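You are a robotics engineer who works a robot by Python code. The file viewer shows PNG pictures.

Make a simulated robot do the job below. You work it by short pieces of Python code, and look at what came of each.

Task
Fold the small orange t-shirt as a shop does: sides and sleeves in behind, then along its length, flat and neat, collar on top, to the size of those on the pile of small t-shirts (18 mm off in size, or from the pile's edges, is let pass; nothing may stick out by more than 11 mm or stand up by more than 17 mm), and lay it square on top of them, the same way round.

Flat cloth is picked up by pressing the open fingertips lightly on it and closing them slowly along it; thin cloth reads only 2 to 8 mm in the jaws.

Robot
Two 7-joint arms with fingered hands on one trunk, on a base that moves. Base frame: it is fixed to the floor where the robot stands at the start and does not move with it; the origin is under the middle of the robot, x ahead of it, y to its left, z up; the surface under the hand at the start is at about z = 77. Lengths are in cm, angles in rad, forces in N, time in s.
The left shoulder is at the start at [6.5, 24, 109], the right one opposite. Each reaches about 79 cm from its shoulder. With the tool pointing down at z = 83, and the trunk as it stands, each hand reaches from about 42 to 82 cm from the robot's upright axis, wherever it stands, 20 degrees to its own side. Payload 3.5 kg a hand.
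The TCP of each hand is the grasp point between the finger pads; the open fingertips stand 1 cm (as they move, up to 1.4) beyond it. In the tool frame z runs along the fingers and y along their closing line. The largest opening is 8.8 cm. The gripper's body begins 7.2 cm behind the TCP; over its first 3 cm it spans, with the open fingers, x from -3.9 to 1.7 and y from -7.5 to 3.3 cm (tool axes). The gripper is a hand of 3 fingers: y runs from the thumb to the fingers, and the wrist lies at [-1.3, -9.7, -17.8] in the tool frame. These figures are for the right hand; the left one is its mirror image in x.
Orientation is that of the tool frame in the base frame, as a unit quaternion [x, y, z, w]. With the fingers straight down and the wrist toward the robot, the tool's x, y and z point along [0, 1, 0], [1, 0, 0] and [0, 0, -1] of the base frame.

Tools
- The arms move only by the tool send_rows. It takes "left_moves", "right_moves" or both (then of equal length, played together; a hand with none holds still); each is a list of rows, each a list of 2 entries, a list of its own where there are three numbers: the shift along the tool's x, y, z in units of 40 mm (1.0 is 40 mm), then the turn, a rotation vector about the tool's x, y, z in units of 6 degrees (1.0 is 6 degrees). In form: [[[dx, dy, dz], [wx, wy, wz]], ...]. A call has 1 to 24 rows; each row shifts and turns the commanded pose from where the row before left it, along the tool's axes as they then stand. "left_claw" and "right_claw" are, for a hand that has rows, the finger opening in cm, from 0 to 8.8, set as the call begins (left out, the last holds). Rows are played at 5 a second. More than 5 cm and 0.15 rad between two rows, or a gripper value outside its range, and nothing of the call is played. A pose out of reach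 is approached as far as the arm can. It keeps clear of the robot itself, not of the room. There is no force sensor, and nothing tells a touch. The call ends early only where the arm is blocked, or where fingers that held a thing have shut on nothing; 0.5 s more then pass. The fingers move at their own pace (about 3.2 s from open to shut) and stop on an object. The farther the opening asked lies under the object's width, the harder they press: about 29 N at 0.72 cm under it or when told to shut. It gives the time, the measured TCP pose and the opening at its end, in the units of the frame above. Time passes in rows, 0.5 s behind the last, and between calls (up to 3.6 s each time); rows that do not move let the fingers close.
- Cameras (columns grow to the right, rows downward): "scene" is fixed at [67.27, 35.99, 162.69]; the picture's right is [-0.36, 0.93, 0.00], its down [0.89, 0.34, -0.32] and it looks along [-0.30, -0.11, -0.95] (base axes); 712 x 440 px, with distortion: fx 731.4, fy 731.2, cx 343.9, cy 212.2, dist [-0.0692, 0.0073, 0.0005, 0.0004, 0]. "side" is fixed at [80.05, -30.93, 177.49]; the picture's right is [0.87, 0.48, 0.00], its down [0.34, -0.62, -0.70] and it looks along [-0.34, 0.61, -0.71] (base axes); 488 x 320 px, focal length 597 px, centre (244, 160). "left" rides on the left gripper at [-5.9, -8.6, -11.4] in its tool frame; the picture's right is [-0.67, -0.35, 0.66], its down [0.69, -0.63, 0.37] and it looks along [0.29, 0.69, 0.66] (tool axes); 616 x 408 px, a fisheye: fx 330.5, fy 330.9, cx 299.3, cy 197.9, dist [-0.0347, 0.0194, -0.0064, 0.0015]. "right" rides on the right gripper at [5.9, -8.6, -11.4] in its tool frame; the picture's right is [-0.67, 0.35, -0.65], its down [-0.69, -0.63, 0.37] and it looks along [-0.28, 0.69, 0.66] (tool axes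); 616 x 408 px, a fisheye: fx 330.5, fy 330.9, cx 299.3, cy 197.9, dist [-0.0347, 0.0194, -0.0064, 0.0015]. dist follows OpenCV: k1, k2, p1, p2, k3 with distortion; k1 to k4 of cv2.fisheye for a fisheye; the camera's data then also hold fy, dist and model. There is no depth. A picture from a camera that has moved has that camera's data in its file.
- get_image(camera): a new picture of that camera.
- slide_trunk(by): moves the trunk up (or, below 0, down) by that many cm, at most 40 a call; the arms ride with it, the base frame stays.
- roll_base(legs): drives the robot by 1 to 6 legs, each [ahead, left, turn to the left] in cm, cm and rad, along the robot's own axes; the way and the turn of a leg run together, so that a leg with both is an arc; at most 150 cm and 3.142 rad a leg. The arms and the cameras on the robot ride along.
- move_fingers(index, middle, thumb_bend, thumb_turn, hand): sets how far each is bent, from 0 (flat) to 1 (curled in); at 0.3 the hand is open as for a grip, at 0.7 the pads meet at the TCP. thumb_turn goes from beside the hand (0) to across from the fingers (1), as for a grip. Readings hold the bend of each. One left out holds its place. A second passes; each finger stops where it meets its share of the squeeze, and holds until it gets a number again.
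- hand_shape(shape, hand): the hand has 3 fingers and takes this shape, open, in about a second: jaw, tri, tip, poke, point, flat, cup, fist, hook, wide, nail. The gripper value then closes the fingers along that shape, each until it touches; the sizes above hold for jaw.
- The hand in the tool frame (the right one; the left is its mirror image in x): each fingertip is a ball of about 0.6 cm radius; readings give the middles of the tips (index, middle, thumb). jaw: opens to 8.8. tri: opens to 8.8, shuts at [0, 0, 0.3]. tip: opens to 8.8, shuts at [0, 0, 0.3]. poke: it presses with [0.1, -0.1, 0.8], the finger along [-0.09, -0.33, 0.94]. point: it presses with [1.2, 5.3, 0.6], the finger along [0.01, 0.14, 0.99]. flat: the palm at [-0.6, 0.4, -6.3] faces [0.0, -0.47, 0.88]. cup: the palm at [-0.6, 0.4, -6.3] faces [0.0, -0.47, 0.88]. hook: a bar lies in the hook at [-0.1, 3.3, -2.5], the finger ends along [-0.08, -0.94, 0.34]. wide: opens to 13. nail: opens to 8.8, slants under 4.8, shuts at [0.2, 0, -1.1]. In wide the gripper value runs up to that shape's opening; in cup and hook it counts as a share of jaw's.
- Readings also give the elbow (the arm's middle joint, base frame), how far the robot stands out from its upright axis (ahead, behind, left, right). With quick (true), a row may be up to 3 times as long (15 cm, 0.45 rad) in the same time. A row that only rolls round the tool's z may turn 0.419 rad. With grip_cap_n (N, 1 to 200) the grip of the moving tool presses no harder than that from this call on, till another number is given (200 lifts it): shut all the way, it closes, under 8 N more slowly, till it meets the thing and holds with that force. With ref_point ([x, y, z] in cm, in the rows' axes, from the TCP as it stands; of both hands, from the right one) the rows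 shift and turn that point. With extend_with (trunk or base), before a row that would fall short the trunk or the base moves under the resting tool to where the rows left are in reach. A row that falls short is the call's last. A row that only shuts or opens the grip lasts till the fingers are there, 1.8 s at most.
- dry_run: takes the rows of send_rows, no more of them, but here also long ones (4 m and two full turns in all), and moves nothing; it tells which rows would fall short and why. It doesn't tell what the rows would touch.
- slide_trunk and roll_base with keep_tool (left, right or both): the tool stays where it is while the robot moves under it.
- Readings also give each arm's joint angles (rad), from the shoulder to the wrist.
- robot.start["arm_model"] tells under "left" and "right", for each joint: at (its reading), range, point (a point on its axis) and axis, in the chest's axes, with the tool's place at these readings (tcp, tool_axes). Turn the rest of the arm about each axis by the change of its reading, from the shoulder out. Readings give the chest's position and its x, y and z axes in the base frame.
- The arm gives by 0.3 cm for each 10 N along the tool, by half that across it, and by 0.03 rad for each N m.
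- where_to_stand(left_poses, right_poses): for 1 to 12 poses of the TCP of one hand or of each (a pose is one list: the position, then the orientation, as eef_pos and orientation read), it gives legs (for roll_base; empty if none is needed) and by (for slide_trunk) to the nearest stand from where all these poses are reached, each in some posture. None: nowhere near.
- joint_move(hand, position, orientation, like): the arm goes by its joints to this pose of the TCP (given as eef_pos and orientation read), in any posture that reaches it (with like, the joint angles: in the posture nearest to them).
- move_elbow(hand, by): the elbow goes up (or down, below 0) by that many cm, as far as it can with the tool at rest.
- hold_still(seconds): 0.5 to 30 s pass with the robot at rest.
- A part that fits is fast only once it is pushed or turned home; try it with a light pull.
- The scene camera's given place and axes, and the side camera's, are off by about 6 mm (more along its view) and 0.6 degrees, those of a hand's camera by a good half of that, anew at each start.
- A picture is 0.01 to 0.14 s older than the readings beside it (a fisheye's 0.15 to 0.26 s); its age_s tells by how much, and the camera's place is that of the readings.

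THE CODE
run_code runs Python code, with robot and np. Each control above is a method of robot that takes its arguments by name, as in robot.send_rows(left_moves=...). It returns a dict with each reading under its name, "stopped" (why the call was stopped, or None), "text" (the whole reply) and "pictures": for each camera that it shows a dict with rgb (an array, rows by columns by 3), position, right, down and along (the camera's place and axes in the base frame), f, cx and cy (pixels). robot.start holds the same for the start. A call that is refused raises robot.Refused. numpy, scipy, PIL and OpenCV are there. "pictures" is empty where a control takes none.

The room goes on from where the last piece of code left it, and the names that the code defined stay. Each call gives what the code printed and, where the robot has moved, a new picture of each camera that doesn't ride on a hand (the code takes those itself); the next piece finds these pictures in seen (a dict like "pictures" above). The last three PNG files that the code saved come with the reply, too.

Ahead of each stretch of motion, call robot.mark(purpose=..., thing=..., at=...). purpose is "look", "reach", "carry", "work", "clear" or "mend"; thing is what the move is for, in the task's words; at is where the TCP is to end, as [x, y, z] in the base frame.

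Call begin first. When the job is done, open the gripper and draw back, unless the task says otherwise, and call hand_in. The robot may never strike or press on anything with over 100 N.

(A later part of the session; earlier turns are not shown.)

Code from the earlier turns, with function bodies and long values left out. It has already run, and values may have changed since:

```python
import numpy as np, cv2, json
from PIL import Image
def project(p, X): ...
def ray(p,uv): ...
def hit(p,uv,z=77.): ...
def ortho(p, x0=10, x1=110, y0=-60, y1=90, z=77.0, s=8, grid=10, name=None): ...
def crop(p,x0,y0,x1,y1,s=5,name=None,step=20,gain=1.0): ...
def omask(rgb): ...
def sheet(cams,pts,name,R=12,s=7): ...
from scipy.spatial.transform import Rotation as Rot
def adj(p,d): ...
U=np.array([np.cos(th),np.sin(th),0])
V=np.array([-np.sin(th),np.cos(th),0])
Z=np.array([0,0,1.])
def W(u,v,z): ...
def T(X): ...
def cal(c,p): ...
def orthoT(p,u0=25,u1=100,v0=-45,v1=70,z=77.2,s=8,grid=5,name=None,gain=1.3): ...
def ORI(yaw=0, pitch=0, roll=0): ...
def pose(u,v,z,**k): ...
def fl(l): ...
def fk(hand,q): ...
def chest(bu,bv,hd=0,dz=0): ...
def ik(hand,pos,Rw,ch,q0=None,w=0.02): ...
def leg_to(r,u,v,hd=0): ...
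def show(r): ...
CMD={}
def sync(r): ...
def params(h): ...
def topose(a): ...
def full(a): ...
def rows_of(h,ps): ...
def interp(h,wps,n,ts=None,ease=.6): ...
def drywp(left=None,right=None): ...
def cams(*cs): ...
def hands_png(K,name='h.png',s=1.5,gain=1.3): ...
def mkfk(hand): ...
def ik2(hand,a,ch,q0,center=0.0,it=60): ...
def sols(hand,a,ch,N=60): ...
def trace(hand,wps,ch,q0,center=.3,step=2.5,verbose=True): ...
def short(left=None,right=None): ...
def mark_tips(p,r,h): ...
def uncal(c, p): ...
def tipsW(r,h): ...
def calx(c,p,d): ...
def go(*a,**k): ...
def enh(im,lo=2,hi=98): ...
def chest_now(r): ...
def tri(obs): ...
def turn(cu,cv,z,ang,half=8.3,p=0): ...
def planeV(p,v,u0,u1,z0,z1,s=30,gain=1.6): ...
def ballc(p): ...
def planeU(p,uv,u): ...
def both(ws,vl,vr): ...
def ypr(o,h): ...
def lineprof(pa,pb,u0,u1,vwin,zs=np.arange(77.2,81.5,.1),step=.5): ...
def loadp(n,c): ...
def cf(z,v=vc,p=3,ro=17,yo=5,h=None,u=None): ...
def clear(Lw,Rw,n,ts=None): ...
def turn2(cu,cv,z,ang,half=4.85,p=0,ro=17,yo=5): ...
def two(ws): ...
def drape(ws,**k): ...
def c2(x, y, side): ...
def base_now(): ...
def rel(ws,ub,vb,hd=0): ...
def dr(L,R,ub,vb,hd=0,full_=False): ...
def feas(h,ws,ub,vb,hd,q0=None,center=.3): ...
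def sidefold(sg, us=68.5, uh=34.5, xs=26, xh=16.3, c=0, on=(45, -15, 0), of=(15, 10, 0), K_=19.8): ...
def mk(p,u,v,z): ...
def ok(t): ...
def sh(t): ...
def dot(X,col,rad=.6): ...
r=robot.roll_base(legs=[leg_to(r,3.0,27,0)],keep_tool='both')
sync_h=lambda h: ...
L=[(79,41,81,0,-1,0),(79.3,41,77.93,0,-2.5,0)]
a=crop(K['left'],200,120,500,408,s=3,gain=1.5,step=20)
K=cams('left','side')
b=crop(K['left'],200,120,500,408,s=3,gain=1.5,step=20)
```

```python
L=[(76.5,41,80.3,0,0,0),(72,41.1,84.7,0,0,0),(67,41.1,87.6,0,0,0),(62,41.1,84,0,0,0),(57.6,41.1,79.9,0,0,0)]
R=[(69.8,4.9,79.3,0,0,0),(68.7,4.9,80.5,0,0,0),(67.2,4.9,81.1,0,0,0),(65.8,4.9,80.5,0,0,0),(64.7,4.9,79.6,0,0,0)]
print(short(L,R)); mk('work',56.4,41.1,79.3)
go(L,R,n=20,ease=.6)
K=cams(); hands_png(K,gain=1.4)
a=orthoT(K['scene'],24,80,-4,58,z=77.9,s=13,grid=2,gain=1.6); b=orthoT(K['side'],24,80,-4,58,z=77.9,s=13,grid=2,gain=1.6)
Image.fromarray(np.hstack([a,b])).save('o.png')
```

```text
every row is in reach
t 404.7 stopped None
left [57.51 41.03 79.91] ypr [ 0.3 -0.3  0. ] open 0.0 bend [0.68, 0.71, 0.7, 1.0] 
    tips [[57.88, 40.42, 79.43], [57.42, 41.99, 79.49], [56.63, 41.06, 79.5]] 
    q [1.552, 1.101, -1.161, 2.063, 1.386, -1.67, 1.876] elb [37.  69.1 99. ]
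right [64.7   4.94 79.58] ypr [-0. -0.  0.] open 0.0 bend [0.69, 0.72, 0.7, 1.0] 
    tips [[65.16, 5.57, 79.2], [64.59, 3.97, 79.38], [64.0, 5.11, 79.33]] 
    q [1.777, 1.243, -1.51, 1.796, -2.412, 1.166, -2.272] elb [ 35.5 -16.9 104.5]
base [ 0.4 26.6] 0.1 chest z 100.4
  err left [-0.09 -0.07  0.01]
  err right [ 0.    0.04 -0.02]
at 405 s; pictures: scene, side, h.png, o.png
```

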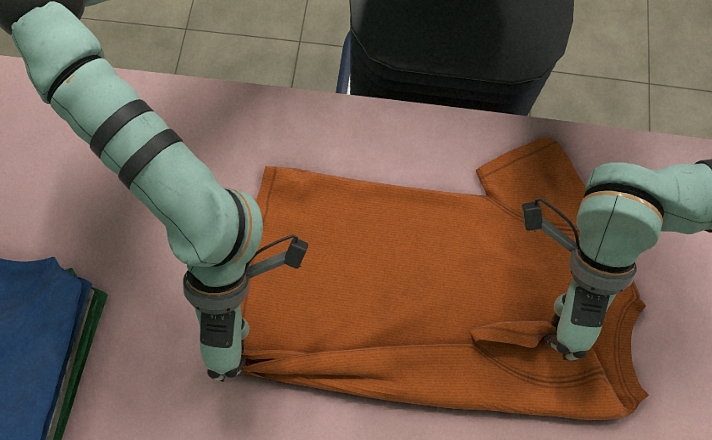

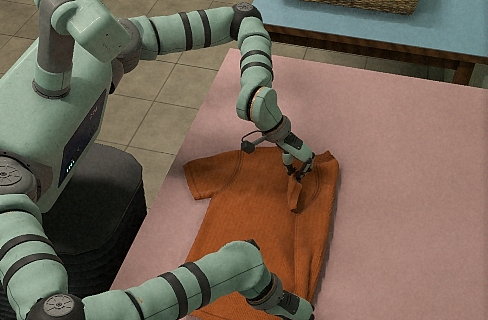

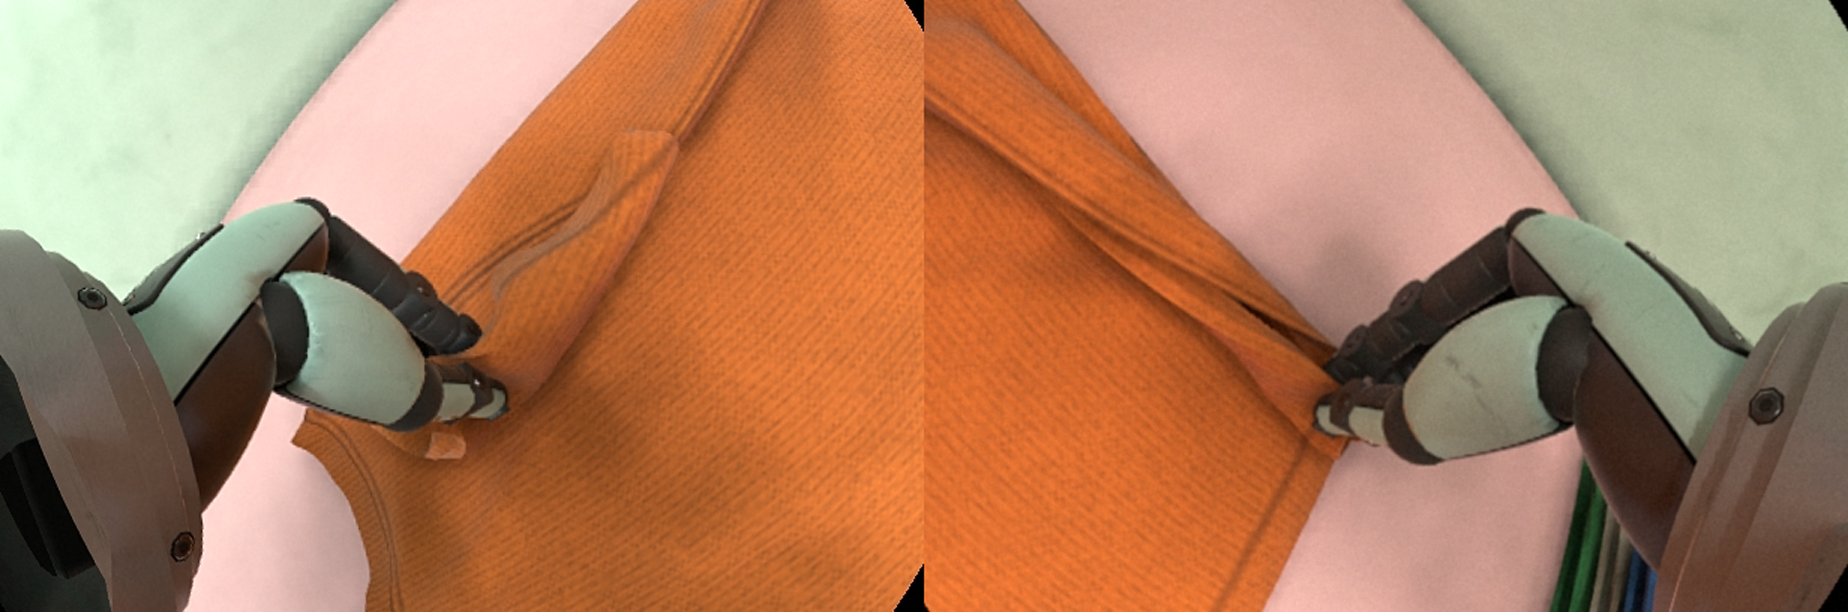

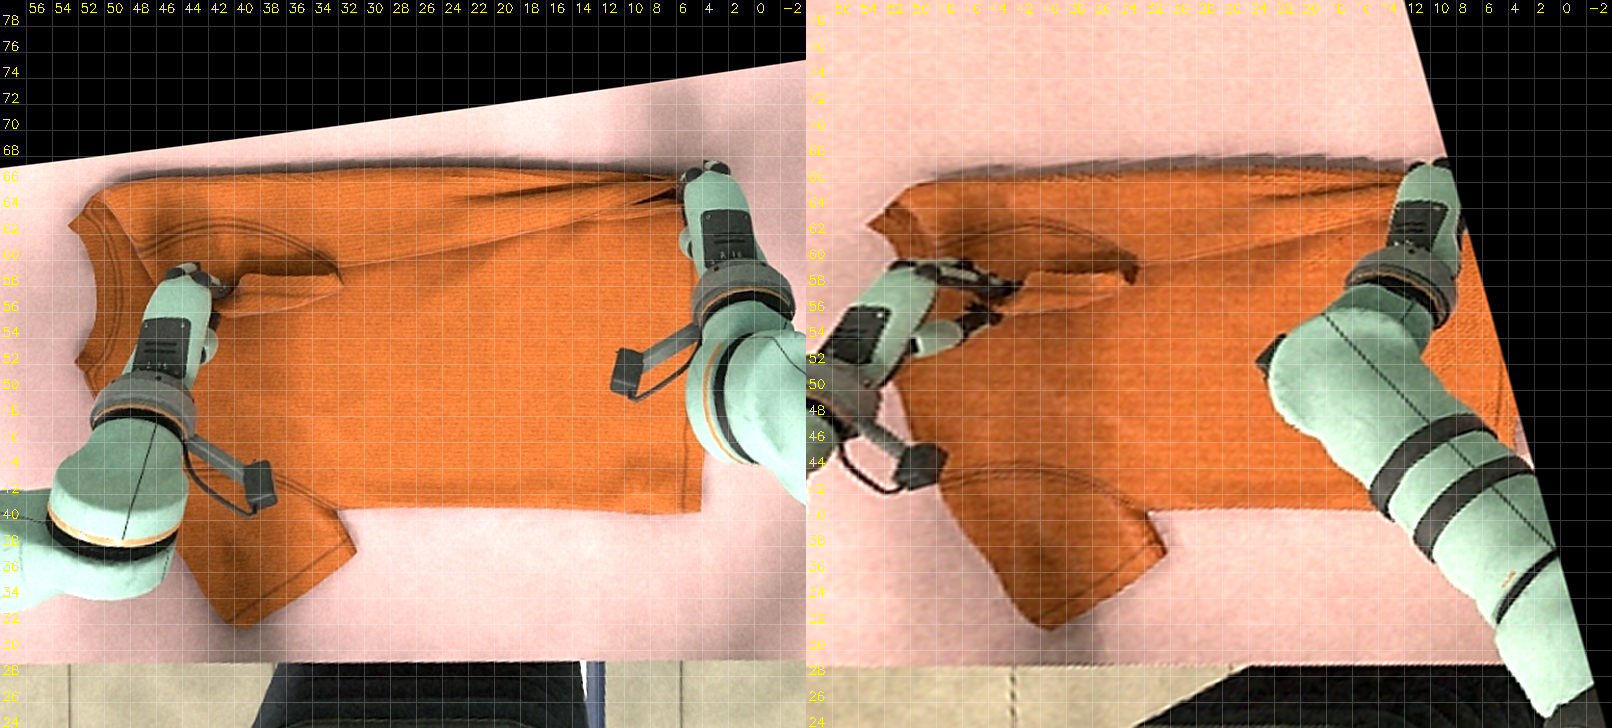

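```python
def edges(S,vs,z=77.9,u0=26,u1=74):
    us=np.arange(u0,u1,.05); out=[]
    for v in vs:
        uv=project(S,us[:,None]*U+v*V+z*Z).astype(np.float32)
        c=cv2.remap(S['rgb'],uv[None,:,0],uv[None,:,1],cv2.INTER_LINEAR)[0].astype(float)
        m=(c[:,2]<.42*c[:,0])&(c[:,0]>40)
        out.append((v,round(us[m].min(),1),round(us[m].max(),1)) if m.any() else (v,None,None))
    return out
print(edges(K['scene'],[49,48,46,44,40,36,32,28,24,20,16,12,8]))
go([(59.5,41.6,80.2,0,0,0)],None,n=5,ease=.8)
K=cams('scene','left'); print(edges(K['scene'],[49,48,46,44,40,36,32,28,24,20,16,12,8]))
orthoT(K['scene'],44,72,0,56,z=77.9,s=26,grid=2,gain=1.6,name='o.png');
```

```text
[(49, np.float64(51.0), np.float64(65.7)), (48, np.float64(52.7), np.float64(65.9)), (46, np.float64(57.9), np.float64(66.4)), (44, np.float64(37.2), np.float64(66.3)), (40, np.float64(31.9), np.float64(66.4)), (36, np.float64(33.5), np.float64(66.7)), (32, np.float64(36.3), np.float64(66.9)), (28, np.float64(41.0), np.float64(67.1)), (24, np.float64(41.1), np.float64(67.2)), (20, np.float64(41.1), np.float64(67.1)), (16, np.float64(41.0), np.float64(66.8)), (12, np.float64(40.8), np.float64(66.9)), (8, np.float64(40.6), np.float64(66.6))]
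t 406.2 stopped None
left [59.46 41.49 80.17] ypr [0.3 0.  0.2] open 0.0 bend [0.68, 0.71, 0.7, 1.0] 
    tips [[59.83, 40.88, 79.69], [59.37, 42.45, 79.75], [58.59, 41.52, 79.76]] 
    q [1.553, 1.089, -1.147, 1.99, 1.379, -1.632, 1.803] elb [37.2 68.8 98.9]
right [64.7   4.94 79.58] ypr [-0. -0.  0.] open 0.0 bend [0.69, 0.72, 0.7, 1.0] 
    tips [[65.16, 5.57, 79.2], [64.59, 3.97, 79.38], [64.0, 5.11, 79.33]] 
    q [1.777, 1.243, -1.51, 1.796, -2.412, 1.166, -2.272] elb [ 35.5 -16.9 104.5]
base [ 0.4 26.6] 0.1 chest z 100.4
  err left [-0.04 -0.11 -0.03]
[(49, np.float64(54.0), np.float64(65.8)), (48, np.float64(56.1), np.float64(66.0)), (46, np.float64(60.6), np.float64(66.5)), (44, np.float64(37.2), np.float64(66.5)), (40, np.float64(32.0), np.float64(66.5)), (36, np.float64(33.5), np.float64(66.9)), (32, np.float64(36.3), np.float64(67.0)), (28, np.float64(41.1), np.float64(67.1)), (24, np.float64(41.1), np.float64(67.1)), (20, np.float64(41.1), np.float64(67.3)), (16, np.float64(41.0), np.float64(67.0)), (12, np.float64(40.8), np.float64(66.8)), (8, np.float64(40.6), np.float64(66.5))]
at 407 s; pictures: scene, side, o.png
```

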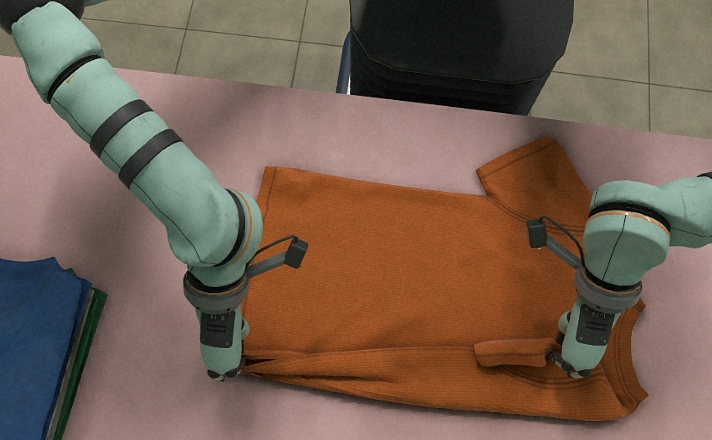

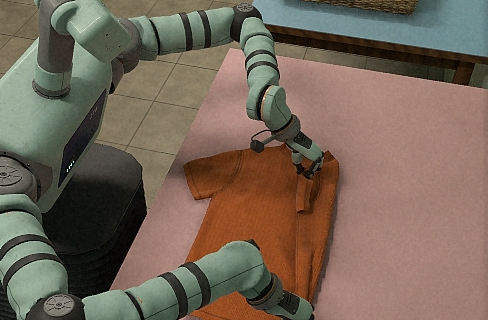

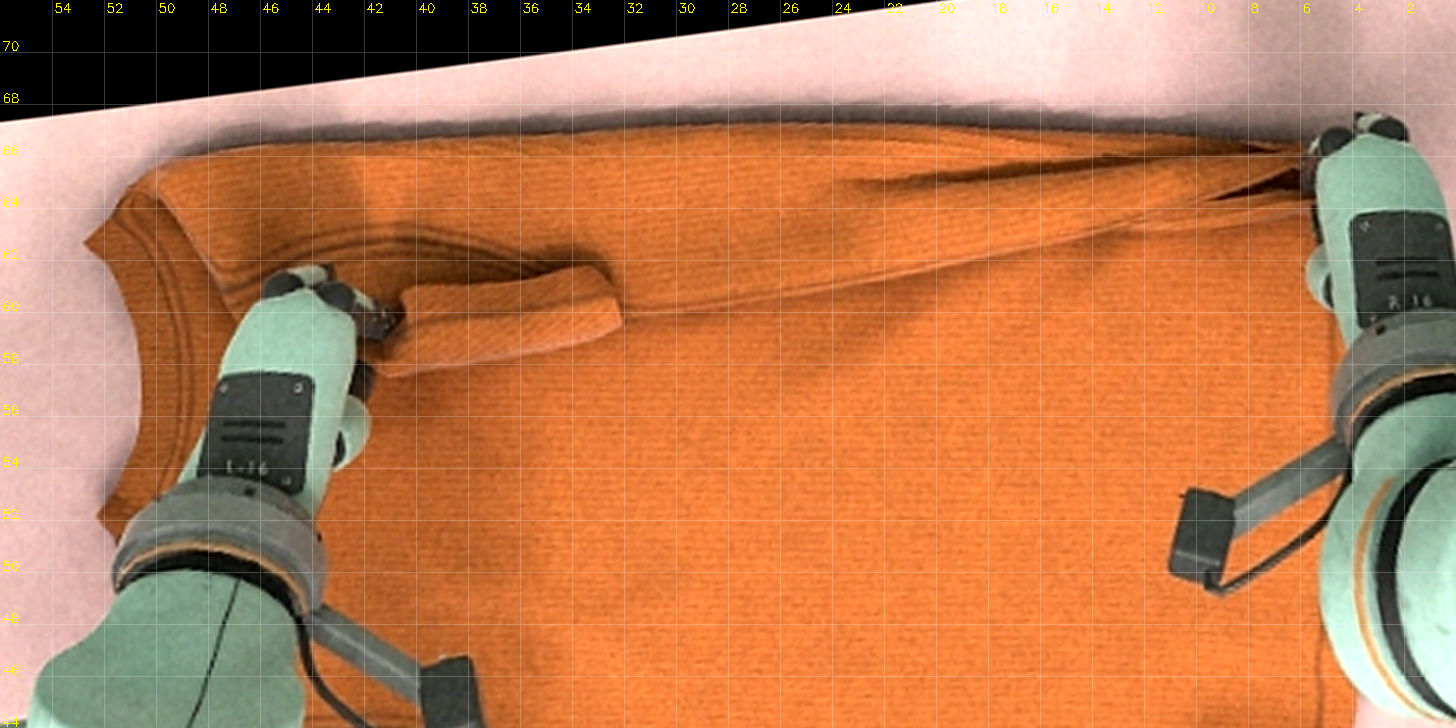

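```python
mk('work',50,41,79.3)
go([(57.7,41.3,79.8,0,0,0),(54,41,79.3,0,0,0)],[(62.9,5.1,79.3,0,0,0),(59.6,5.4,78.95,0,0,0)],n=14,ease=0,ts=[0,.5,1],left_claw=3.6,right_claw=3.6)
K=cams(); hands_png(K,gain=1.4); print([tuple(map(float,e)) for e in edges(K['scene'],[49,48,46,44,40,36,32,28,24,20,16,12,8])])
orthoT(K['scene'],44,72,0,56,z=77.9,s=26,grid=2,gain=1.6,name='o.png');
```

```text
t 410.6 stopped None
left [53.92 40.95 79.33] ypr [0.3 0.  0.2] open 3.72 bend [0.53, 0.54, 0.53, 1.0] 
    tips [[56.34, 40.53, 79.09], [56.4, 41.85, 79.03], [51.44, 40.92, 78.99]] 
    q [1.532, 1.134, -1.176, 2.206, 1.375, -1.735, 2.004] elb [36.3 69.9 98.9]
right [59.56  5.47 78.98] ypr [-0. -0.  0.] open 3.56 bend [0.53, 0.53, 0.52, 1.0] 
    tips [[61.99, 6.0, 78.63], [61.92, 4.6, 78.6], [57.0, 5.42, 78.77]] 
    q [1.759, 1.326, -1.518, 2.023, -2.529, 1.237, -2.143] elb [ 33.8 -18.6 104.8]
base [ 0.4 26.6] 0.1 chest z 100.4
  err left [-0.08 -0.05  0.03]
  err right [-0.04  0.07  0.03]
[(49.0, 46.5, 65.6), (48.0, 48.0, 65.7), (46.0, 44.1, 66.1), (44.0, 57.6, 66.1), (40.0, 31.9, 66.4), (36.0, 33.5, 66.6), (32.0, 36.3, 66.9), (28.0, 41.0, 67.1), (24.0, 41.1, 67.3), (20.0, 41.1, 67.3), (16.0, 41.0, 67.3), (12.0, 40.8, 66.9), (8.0, 40.6, 66.5)]
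at 411 s; pictures: scene, side, h.png, o.png
```

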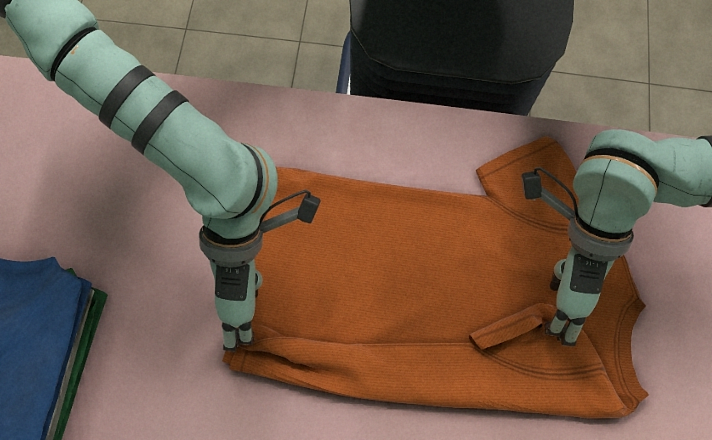

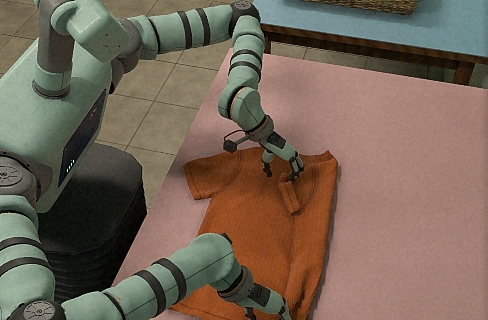

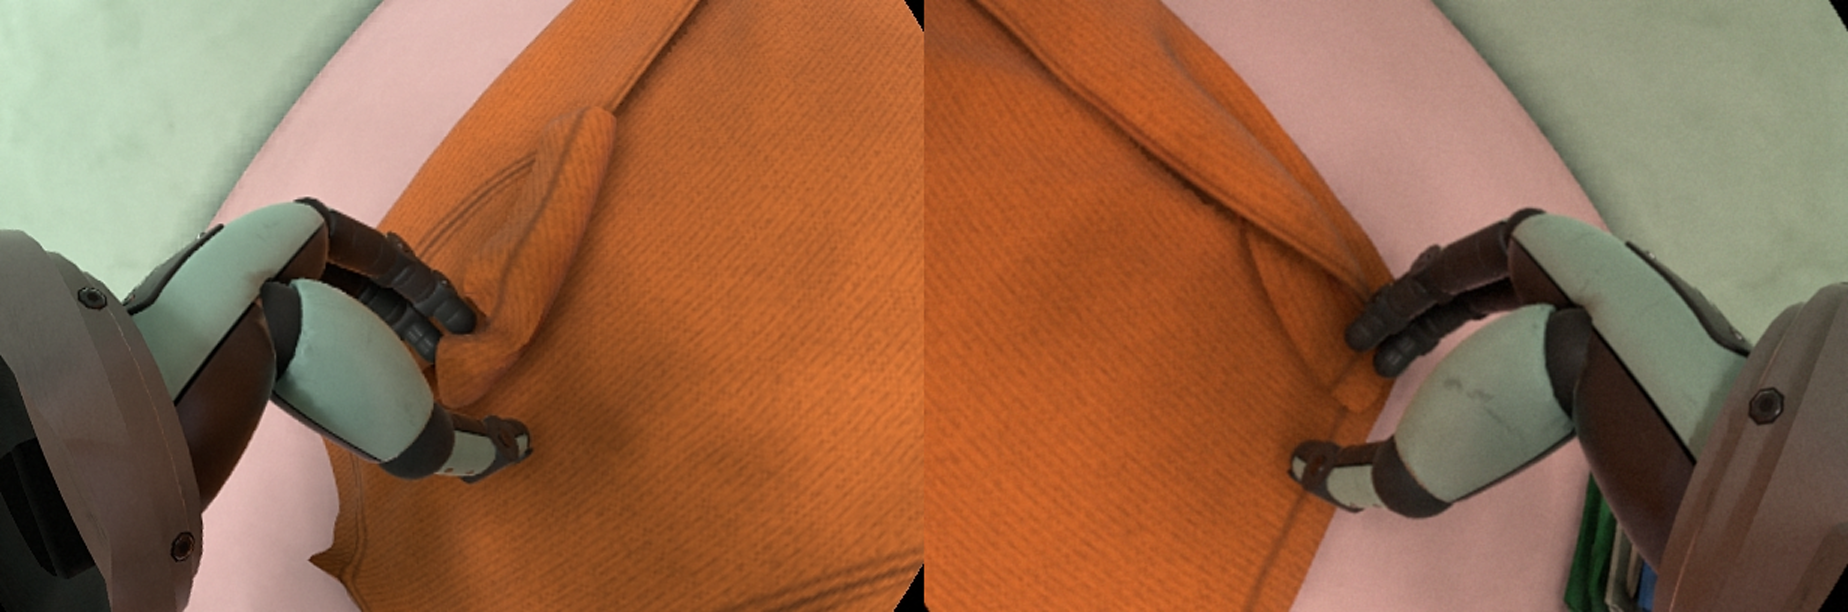

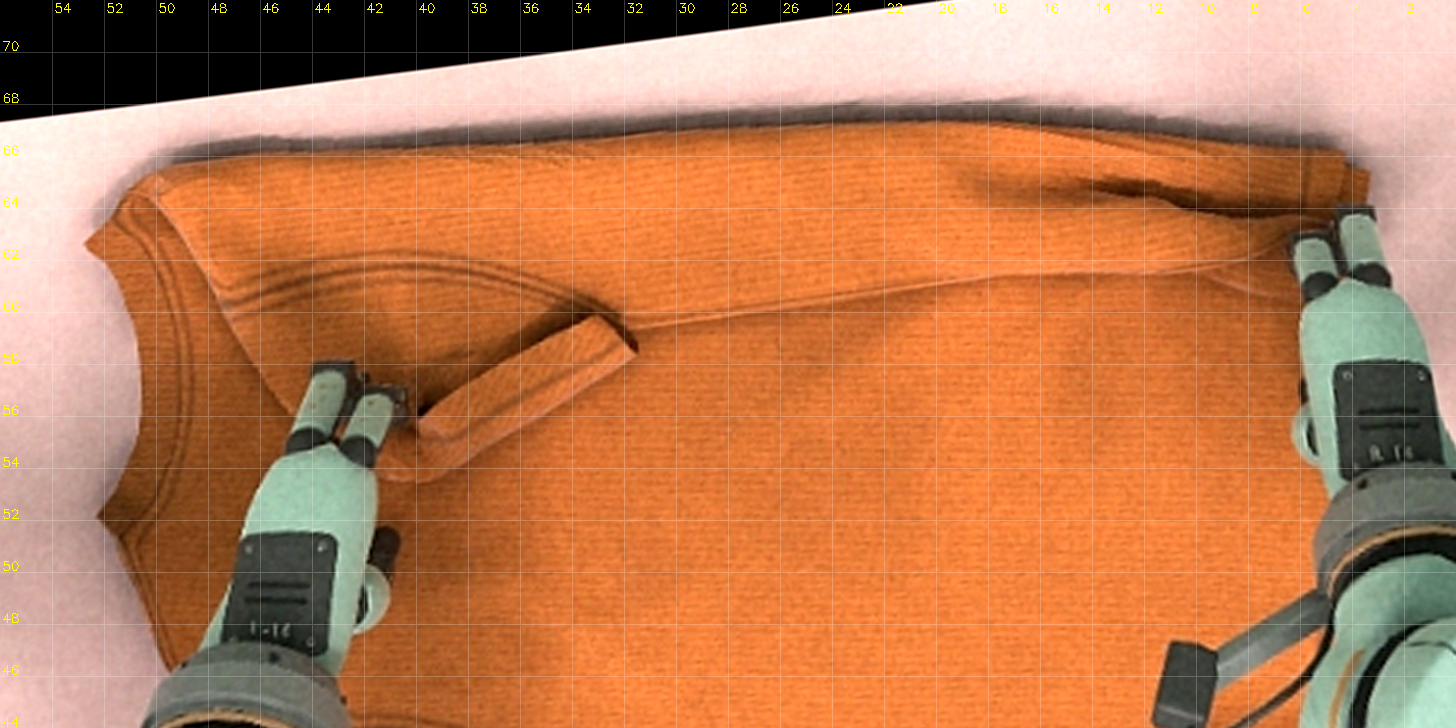

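```python
go([(50,40.6,79.25,0,0,0),(46.5,40.3,79.4,0,-6,0),(45.8,40.3,82,0,-8,0)],[(57.3,5.5,78.85,0,0,0),(54.6,5.5,78.85,0,0,0),(53.5,5.5,81.5,0,0,0)],n=14,ease=.4,ts=[0,.4,.8,1])
K=cams(); hands_png(K,gain=1.4); print([tuple(map(float,e)) for e in edges(K['scene'],[49,48,46,44,40,36,32,28,24,20,16,12,8])])
orthoT(K['scene'],44,72,0,56,z=77.9,s=26,grid=2,gain=1.6,name='o.png');
```

```text
t 413.8 stopped None
left [45.76 40.24 82.02] ypr [ 0.2 -8.2 -0. ] open 3.72 bend [0.53, 0.54, 0.53, 1.0] 
    tips [[48.12, 39.81, 81.44], [48.17, 41.13, 81.37], [43.26, 40.21, 82.04]] 
    q [1.662, 1.19, -1.189, 2.412, 1.705, -1.878, 2.217] elb [ 36.1  70.1 102.4]
right [53.43  5.54 81.47] ypr [-0. -0.  0.] open 3.56 bend [0.53, 0.53, 0.52, 1.0] 
    tips [[55.86, 6.07, 81.12], [55.79, 4.67, 81.09], [50.87, 5.49, 81.26]] 
    q [1.798, 1.456, -1.499, 2.279, -2.564, 1.36, -2.087] elb [ 30.8 -20.7 106.6]
base [ 0.4 26.6] 0.1 chest z 100.4
  err left [-0.04 -0.06  0.02]
  err right [-0.07  0.04 -0.03]
[(49.0, 45.3, 65.6), (48.0, 43.6, 65.7), (46.0, 44.7, 66.1), (44.0, 48.5, 66.1), (40.0, 31.9, 66.4), (36.0, 33.5, 66.4), (32.0, 36.3, 66.7), (28.0, 41.0, 66.9), (24.0, 41.1, 67.1), (20.0, 41.0, 67.1), (16.0, 41.0, 66.9), (12.0, 40.8, 66.7), (8.0, 40.6, 66.1)]
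at 414 s; pictures: scene, side, h.png, o.png
```

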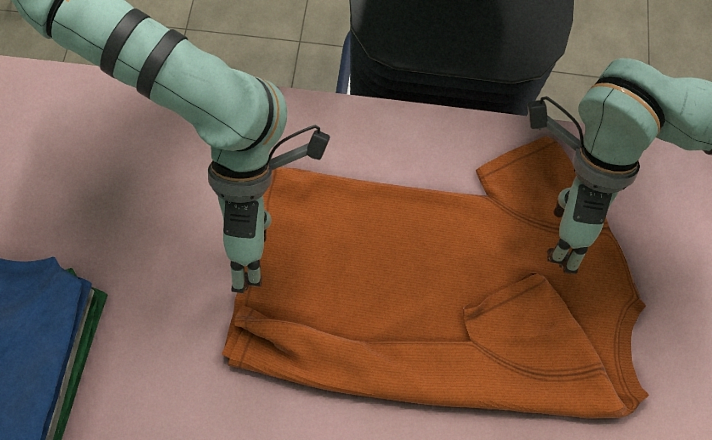

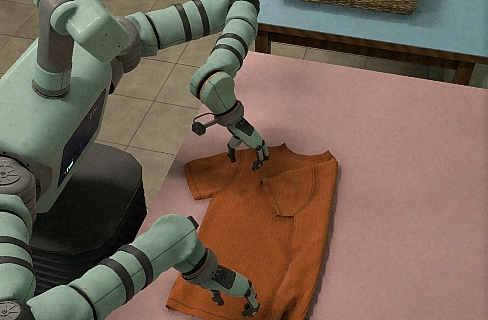

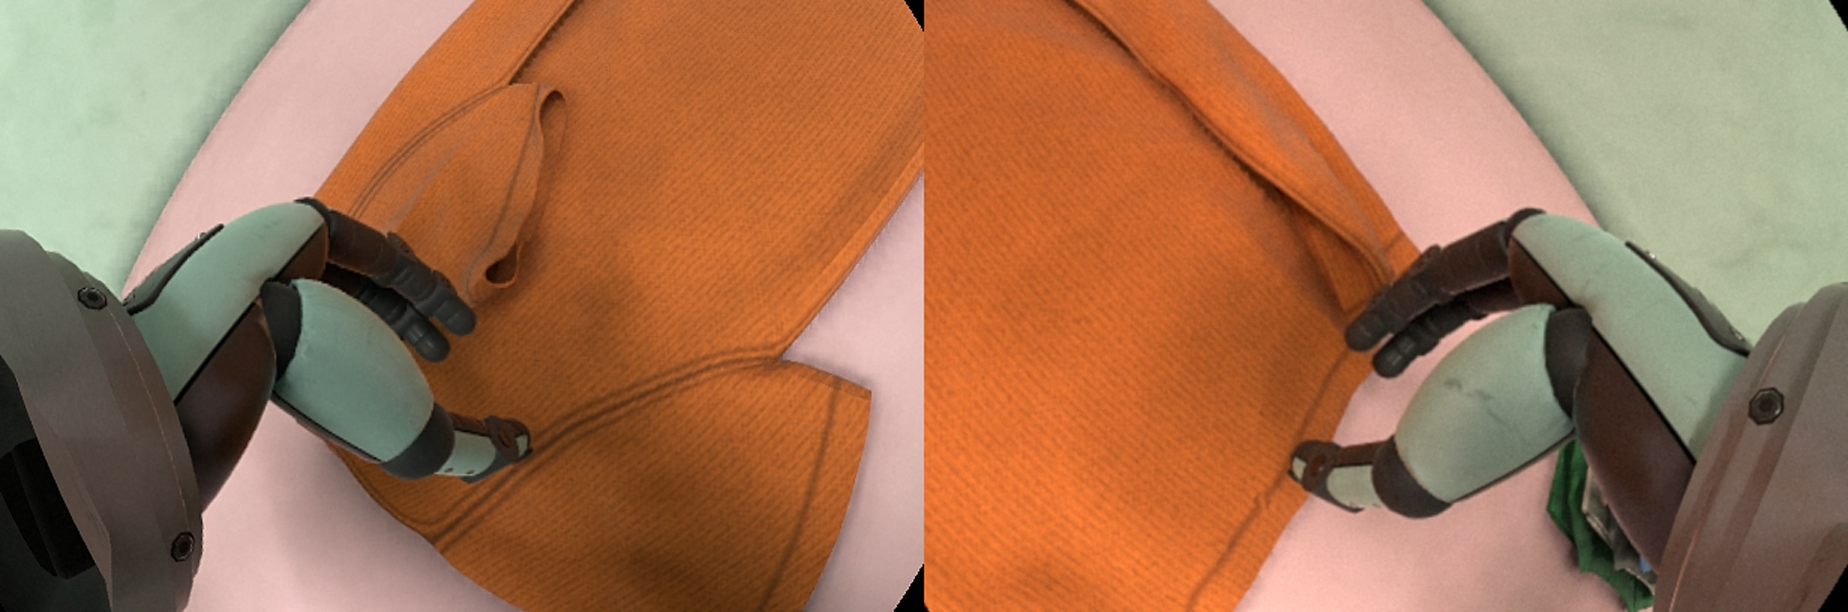

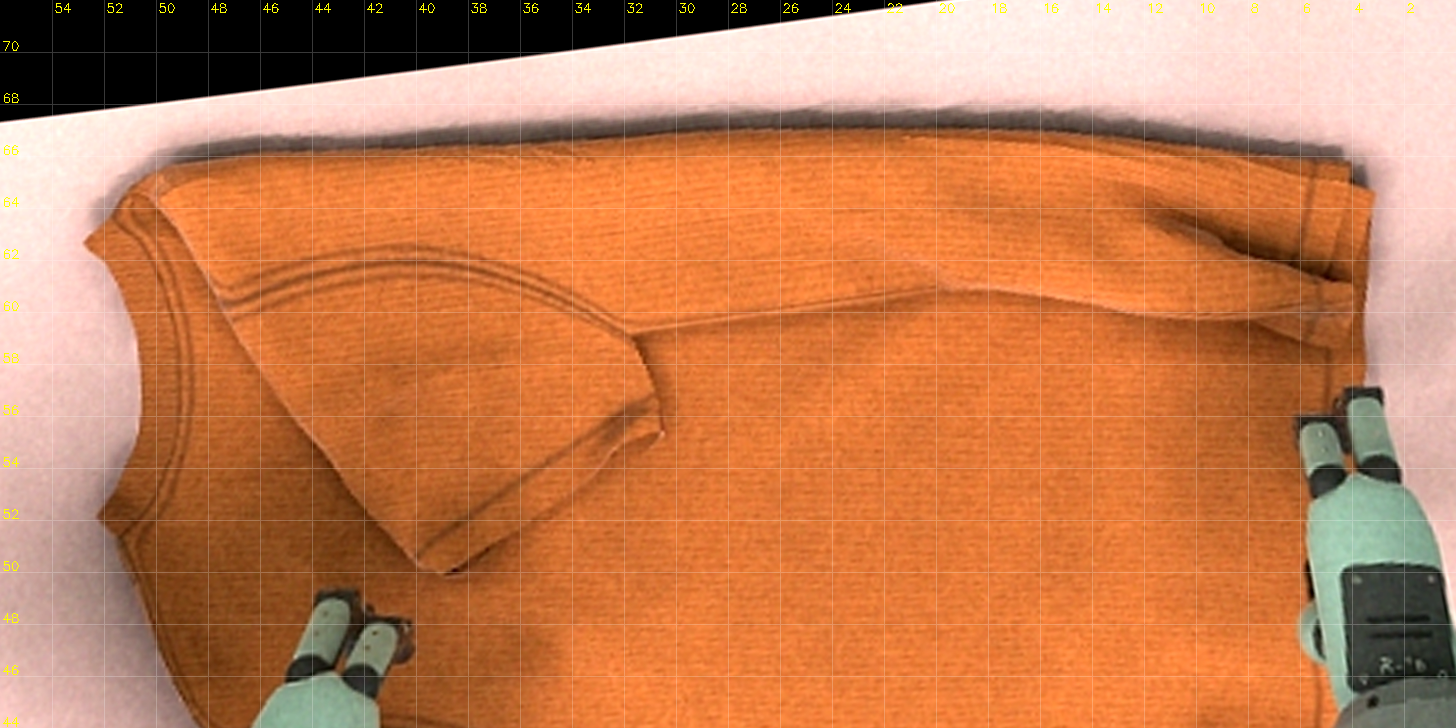

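```python
a=crop(K['scene'],215,285,345,385,s=7,gain=1.9,step=10); b=crop(K['right'],200,110,330,210,s=7,gain=1.9,step=10)
Image.fromarray(np.hstack([a,b])).save('c.png')
```

```text
at 414 s; pictures: c.png
```

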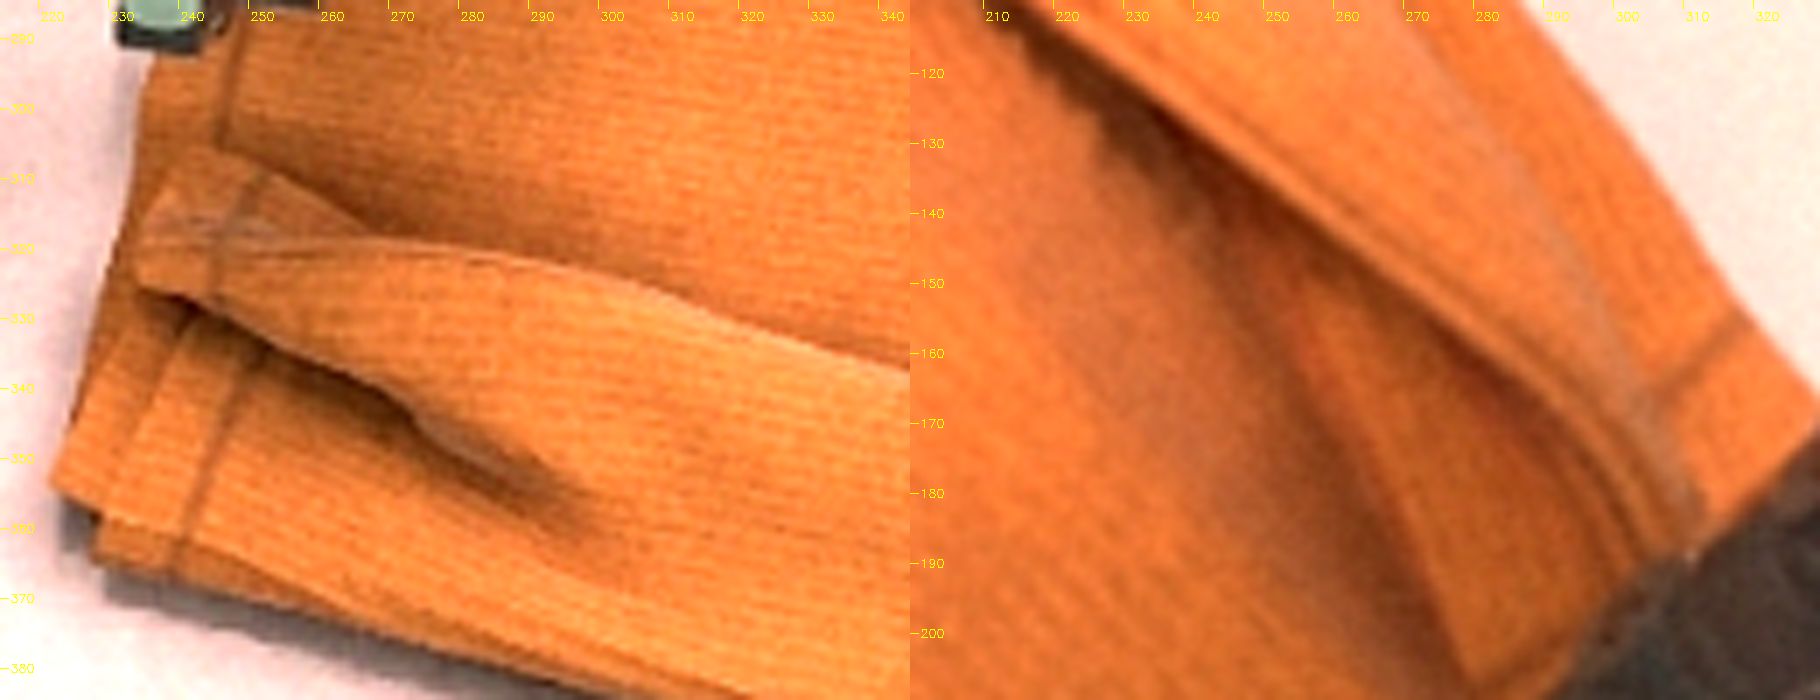

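```python
R=[(59.5,4.9,82.3,0,-10,0),(61,4.7,80.6,0,-15,0),(60.8,4.7,79.2,0,-15,0),(57,4.7,79.1,0,-15,0),(53.8,4.7,79.1,0,-15,0),(52.5,4.9,83,0,-8,0)]
print(short(None,R)); mk('work',53.8,4.7,79.1)
go(None,R,n=22,ease=.3,ts=[0,.2,.3,.4,.62,.82,1])
K=cams(); print([tuple(map(float,e)) for e in edges(K['scene'],[49,48,46,44,40,36,32,28,24,20,16,12,8,5])])
orthoT(K['scene'],26,72,0,56,z=77.6,s=24,grid=2,gain=1.6,name='o.png');
Image.fromarray(crop(K['right'],100,40,400,300,s=4,gain=1.6)).save('c.png')
```

```text
every row is in reach
t 418.7 stopped None
left [45.73 40.22 82.05] ypr [ 0.2 -8.2 -0. ] open 3.72 bend [0.53, 0.54, 0.53, 1.0] 
    tips [[48.09, 39.78, 81.47], [48.14, 41.1, 81.4], [43.23, 40.19, 82.07]] 
    q [1.662, 1.189, -1.19, 2.414, 1.707, -1.878, 2.218] elb [ 36.1  70.1 102.4]
right [52.36  4.97 82.99] ypr [ 0.1 -8.1  0.1] open 3.56 bend [0.53, 0.53, 0.52, 1.0] 
    tips [[54.71, 5.5, 82.3], [54.64, 4.1, 82.28], [49.79, 4.91, 83.14]] 
    q [1.874, 1.473, -1.503, 2.22, -2.32, 1.388, -2.246] elb [ 30.4 -20.6 107.9]
base [ 0.4 26.6] 0.1 chest z 100.41
  err right [-0.14  0.07 -0.01]
[(49.0, 45.7, 66.1), (48.0, 43.8, 66.2), (46.0, 44.7, 66.5), (44.0, 48.5, 66.6), (40.0, 31.8, 66.6), (36.0, 33.5, 66.4), (32.0, 36.3, 66.3), (28.0, 40.9, 66.1), (24.0, 40.9, 65.7), (20.0, 40.8, 64.9), (16.0, 40.7, 64.1), (12.0, 40.6, 62.9), (8.0, 40.4, 61.6), (5.0, 40.7, 60.5)]
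at 419 s; pictures: scene, side, o.png, c.png
```

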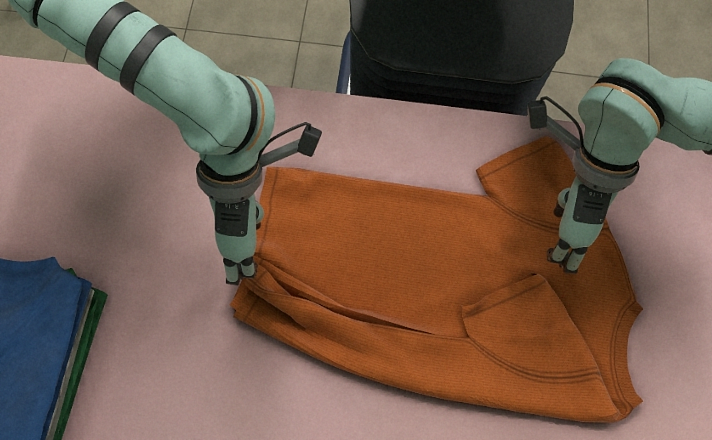

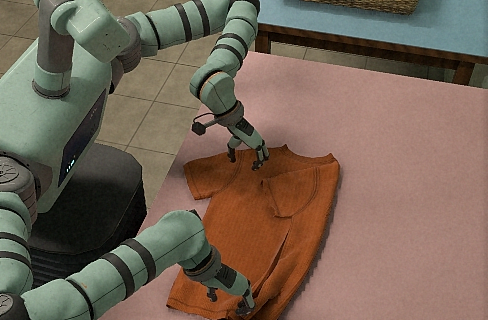

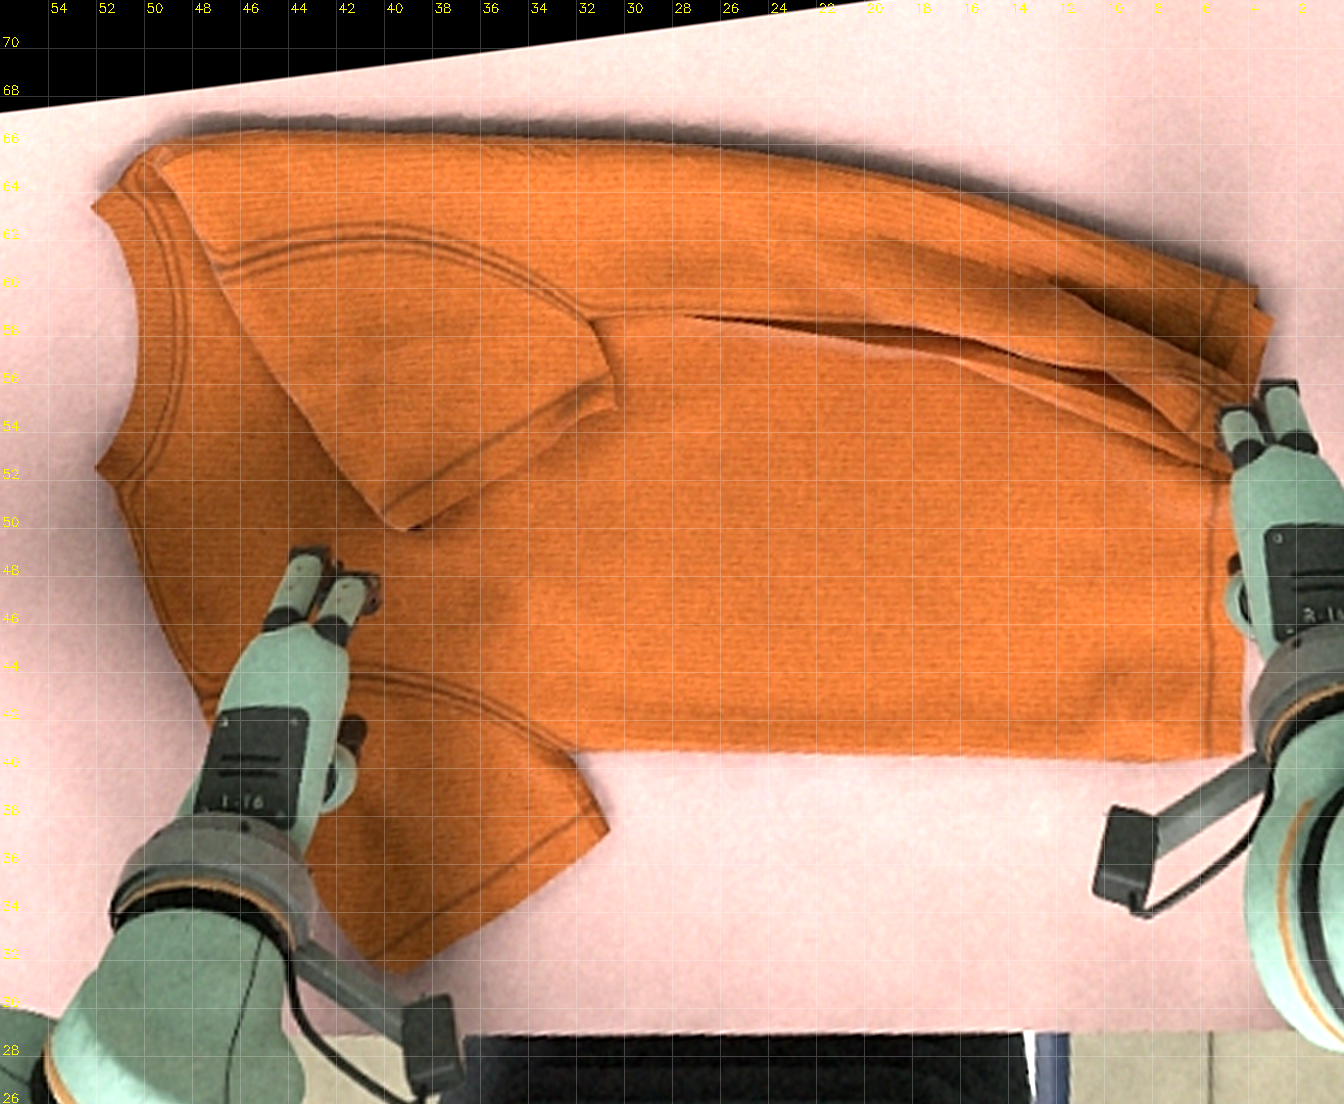

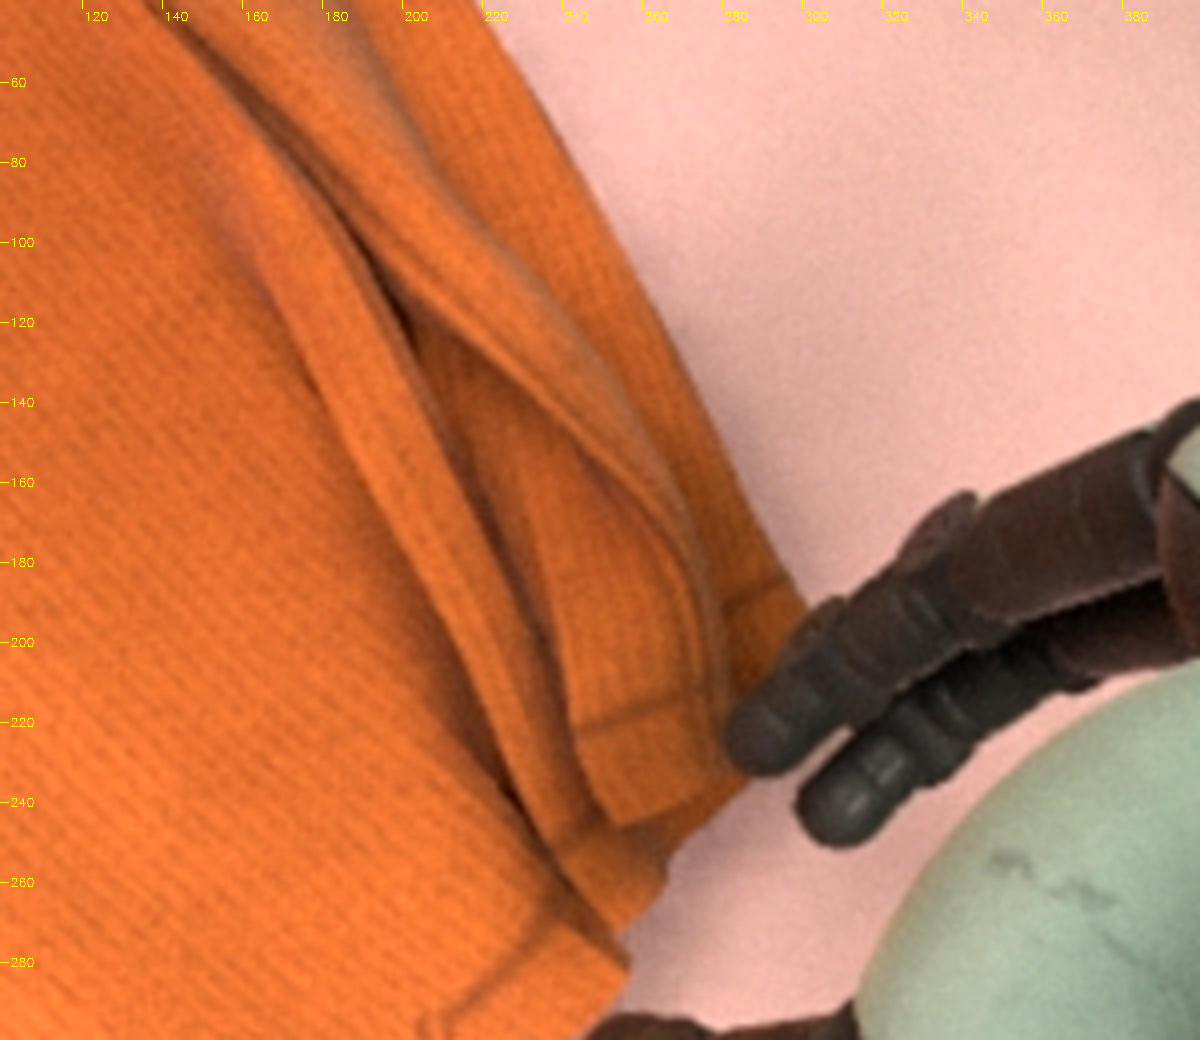

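```python
sync_h('right')
R=[(55.8,5.5,82.6,0,-15,0),(57.1,5.7,80.5,0,-18,0),(57.1,5.7,78.8,0,-18,0)]
print(short(None,R)); mk('mend',63,5.7,78.8)
go(None,R,n=9,ease=.8,right_claw=2.4)
go(None,[(63.0,5.7,78.8,0,-18,0)],n=10,ease=.8)
K=cams(); print([tuple(map(float,e)) for e in edges(K['scene'],[49,48,46,44,40,36,32,28,24,20,16,12,8])])
orthoT(K['scene'],26,72,0,56,z=77.6,s=24,grid=2,gain=1.6,name='o.png');
Image.fromarray(crop(K['right'],100,100,400,360,s=4,gain=1.6)).save('c.png')
```

```text
every row is in reach
t 421.1 stopped None
left [45.72 40.23 82.06] ypr [ 0.2 -8.2 -0. ] open 3.72 bend [0.53, 0.54, 0.53, 1.0] 
    tips [[48.09, 39.8, 81.48], [48.13, 41.12, 81.41], [43.22, 40.2, 82.08]] 
    q [1.663, 1.19, -1.19, 2.414, 1.707, -1.88, 2.22] elb [ 36.1  70.1 102.4]
right [57.2   5.66 78.91] ypr [  0.1 -18.   -0.1] open 2.32 bend [0.59, 0.59, 0.6, 1.0] 
    tips [[58.82, 6.22, 78.1], [58.73, 4.75, 77.98], [55.32, 5.66, 79.24]] 
    q [1.824, 1.269, -1.527, 1.869, -2.147, 1.367, -2.45] elb [ 35.1 -17.1 105.6]
base [ 0.4 26.6] 0.1 chest z 100.42
  err right [ 0.1  -0.04  0.11]
t 423.5 stopped None
left [45.73 40.24 82.05] ypr [ 0.2 -8.2 -0. ] open 3.72 bend [0.53, 0.54, 0.53, 1.0] 
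    tips [[48.09, 39.8, 81.47], [48.14, 41.12, 81.4], [43.22, 40.21, 82.07]] 
    q [1.663, 1.19, -1.19, 2.414, 1.707, -1.88, 2.22] elb [ 36.1  70.1 102.4]
right [63.11  5.66 78.91] ypr [  0.1 -18.   -0.1] open 2.32 bend [0.59, 0.59, 0.6, 1.0] 
    tips [[64.72, 6.23, 78.1], [64.68, 4.75, 78.12], [61.22, 5.66, 79.24]] 
    q [1.829, 1.136, -1.522, 1.58, -2.072, 1.347, -2.616] elb [ 37.7 -14.2 104.7]
base [ 0.4 26.6] 0.1 chest z 100.41
  err right [ 0.11 -0.04  0.11]
[(49.0, 45.7, 66.1), (48.0, 43.9, 66.3), (46.0, 44.7, 66.5), (44.0, 48.5, 66.6), (40.0, 31.9, 66.6), (36.0, 33.5, 66.6), (32.0, 36.3, 66.6), (28.0, 40.9, 66.8), (24.0, 40.9, 66.8), (20.0, 40.8, 66.9), (16.0, 40.8, 66.8), (12.0, 40.6, 66.9), (8.0, 40.4, 66.5)]
at 424 s; pictures: scene, side, o.png, c.png
```

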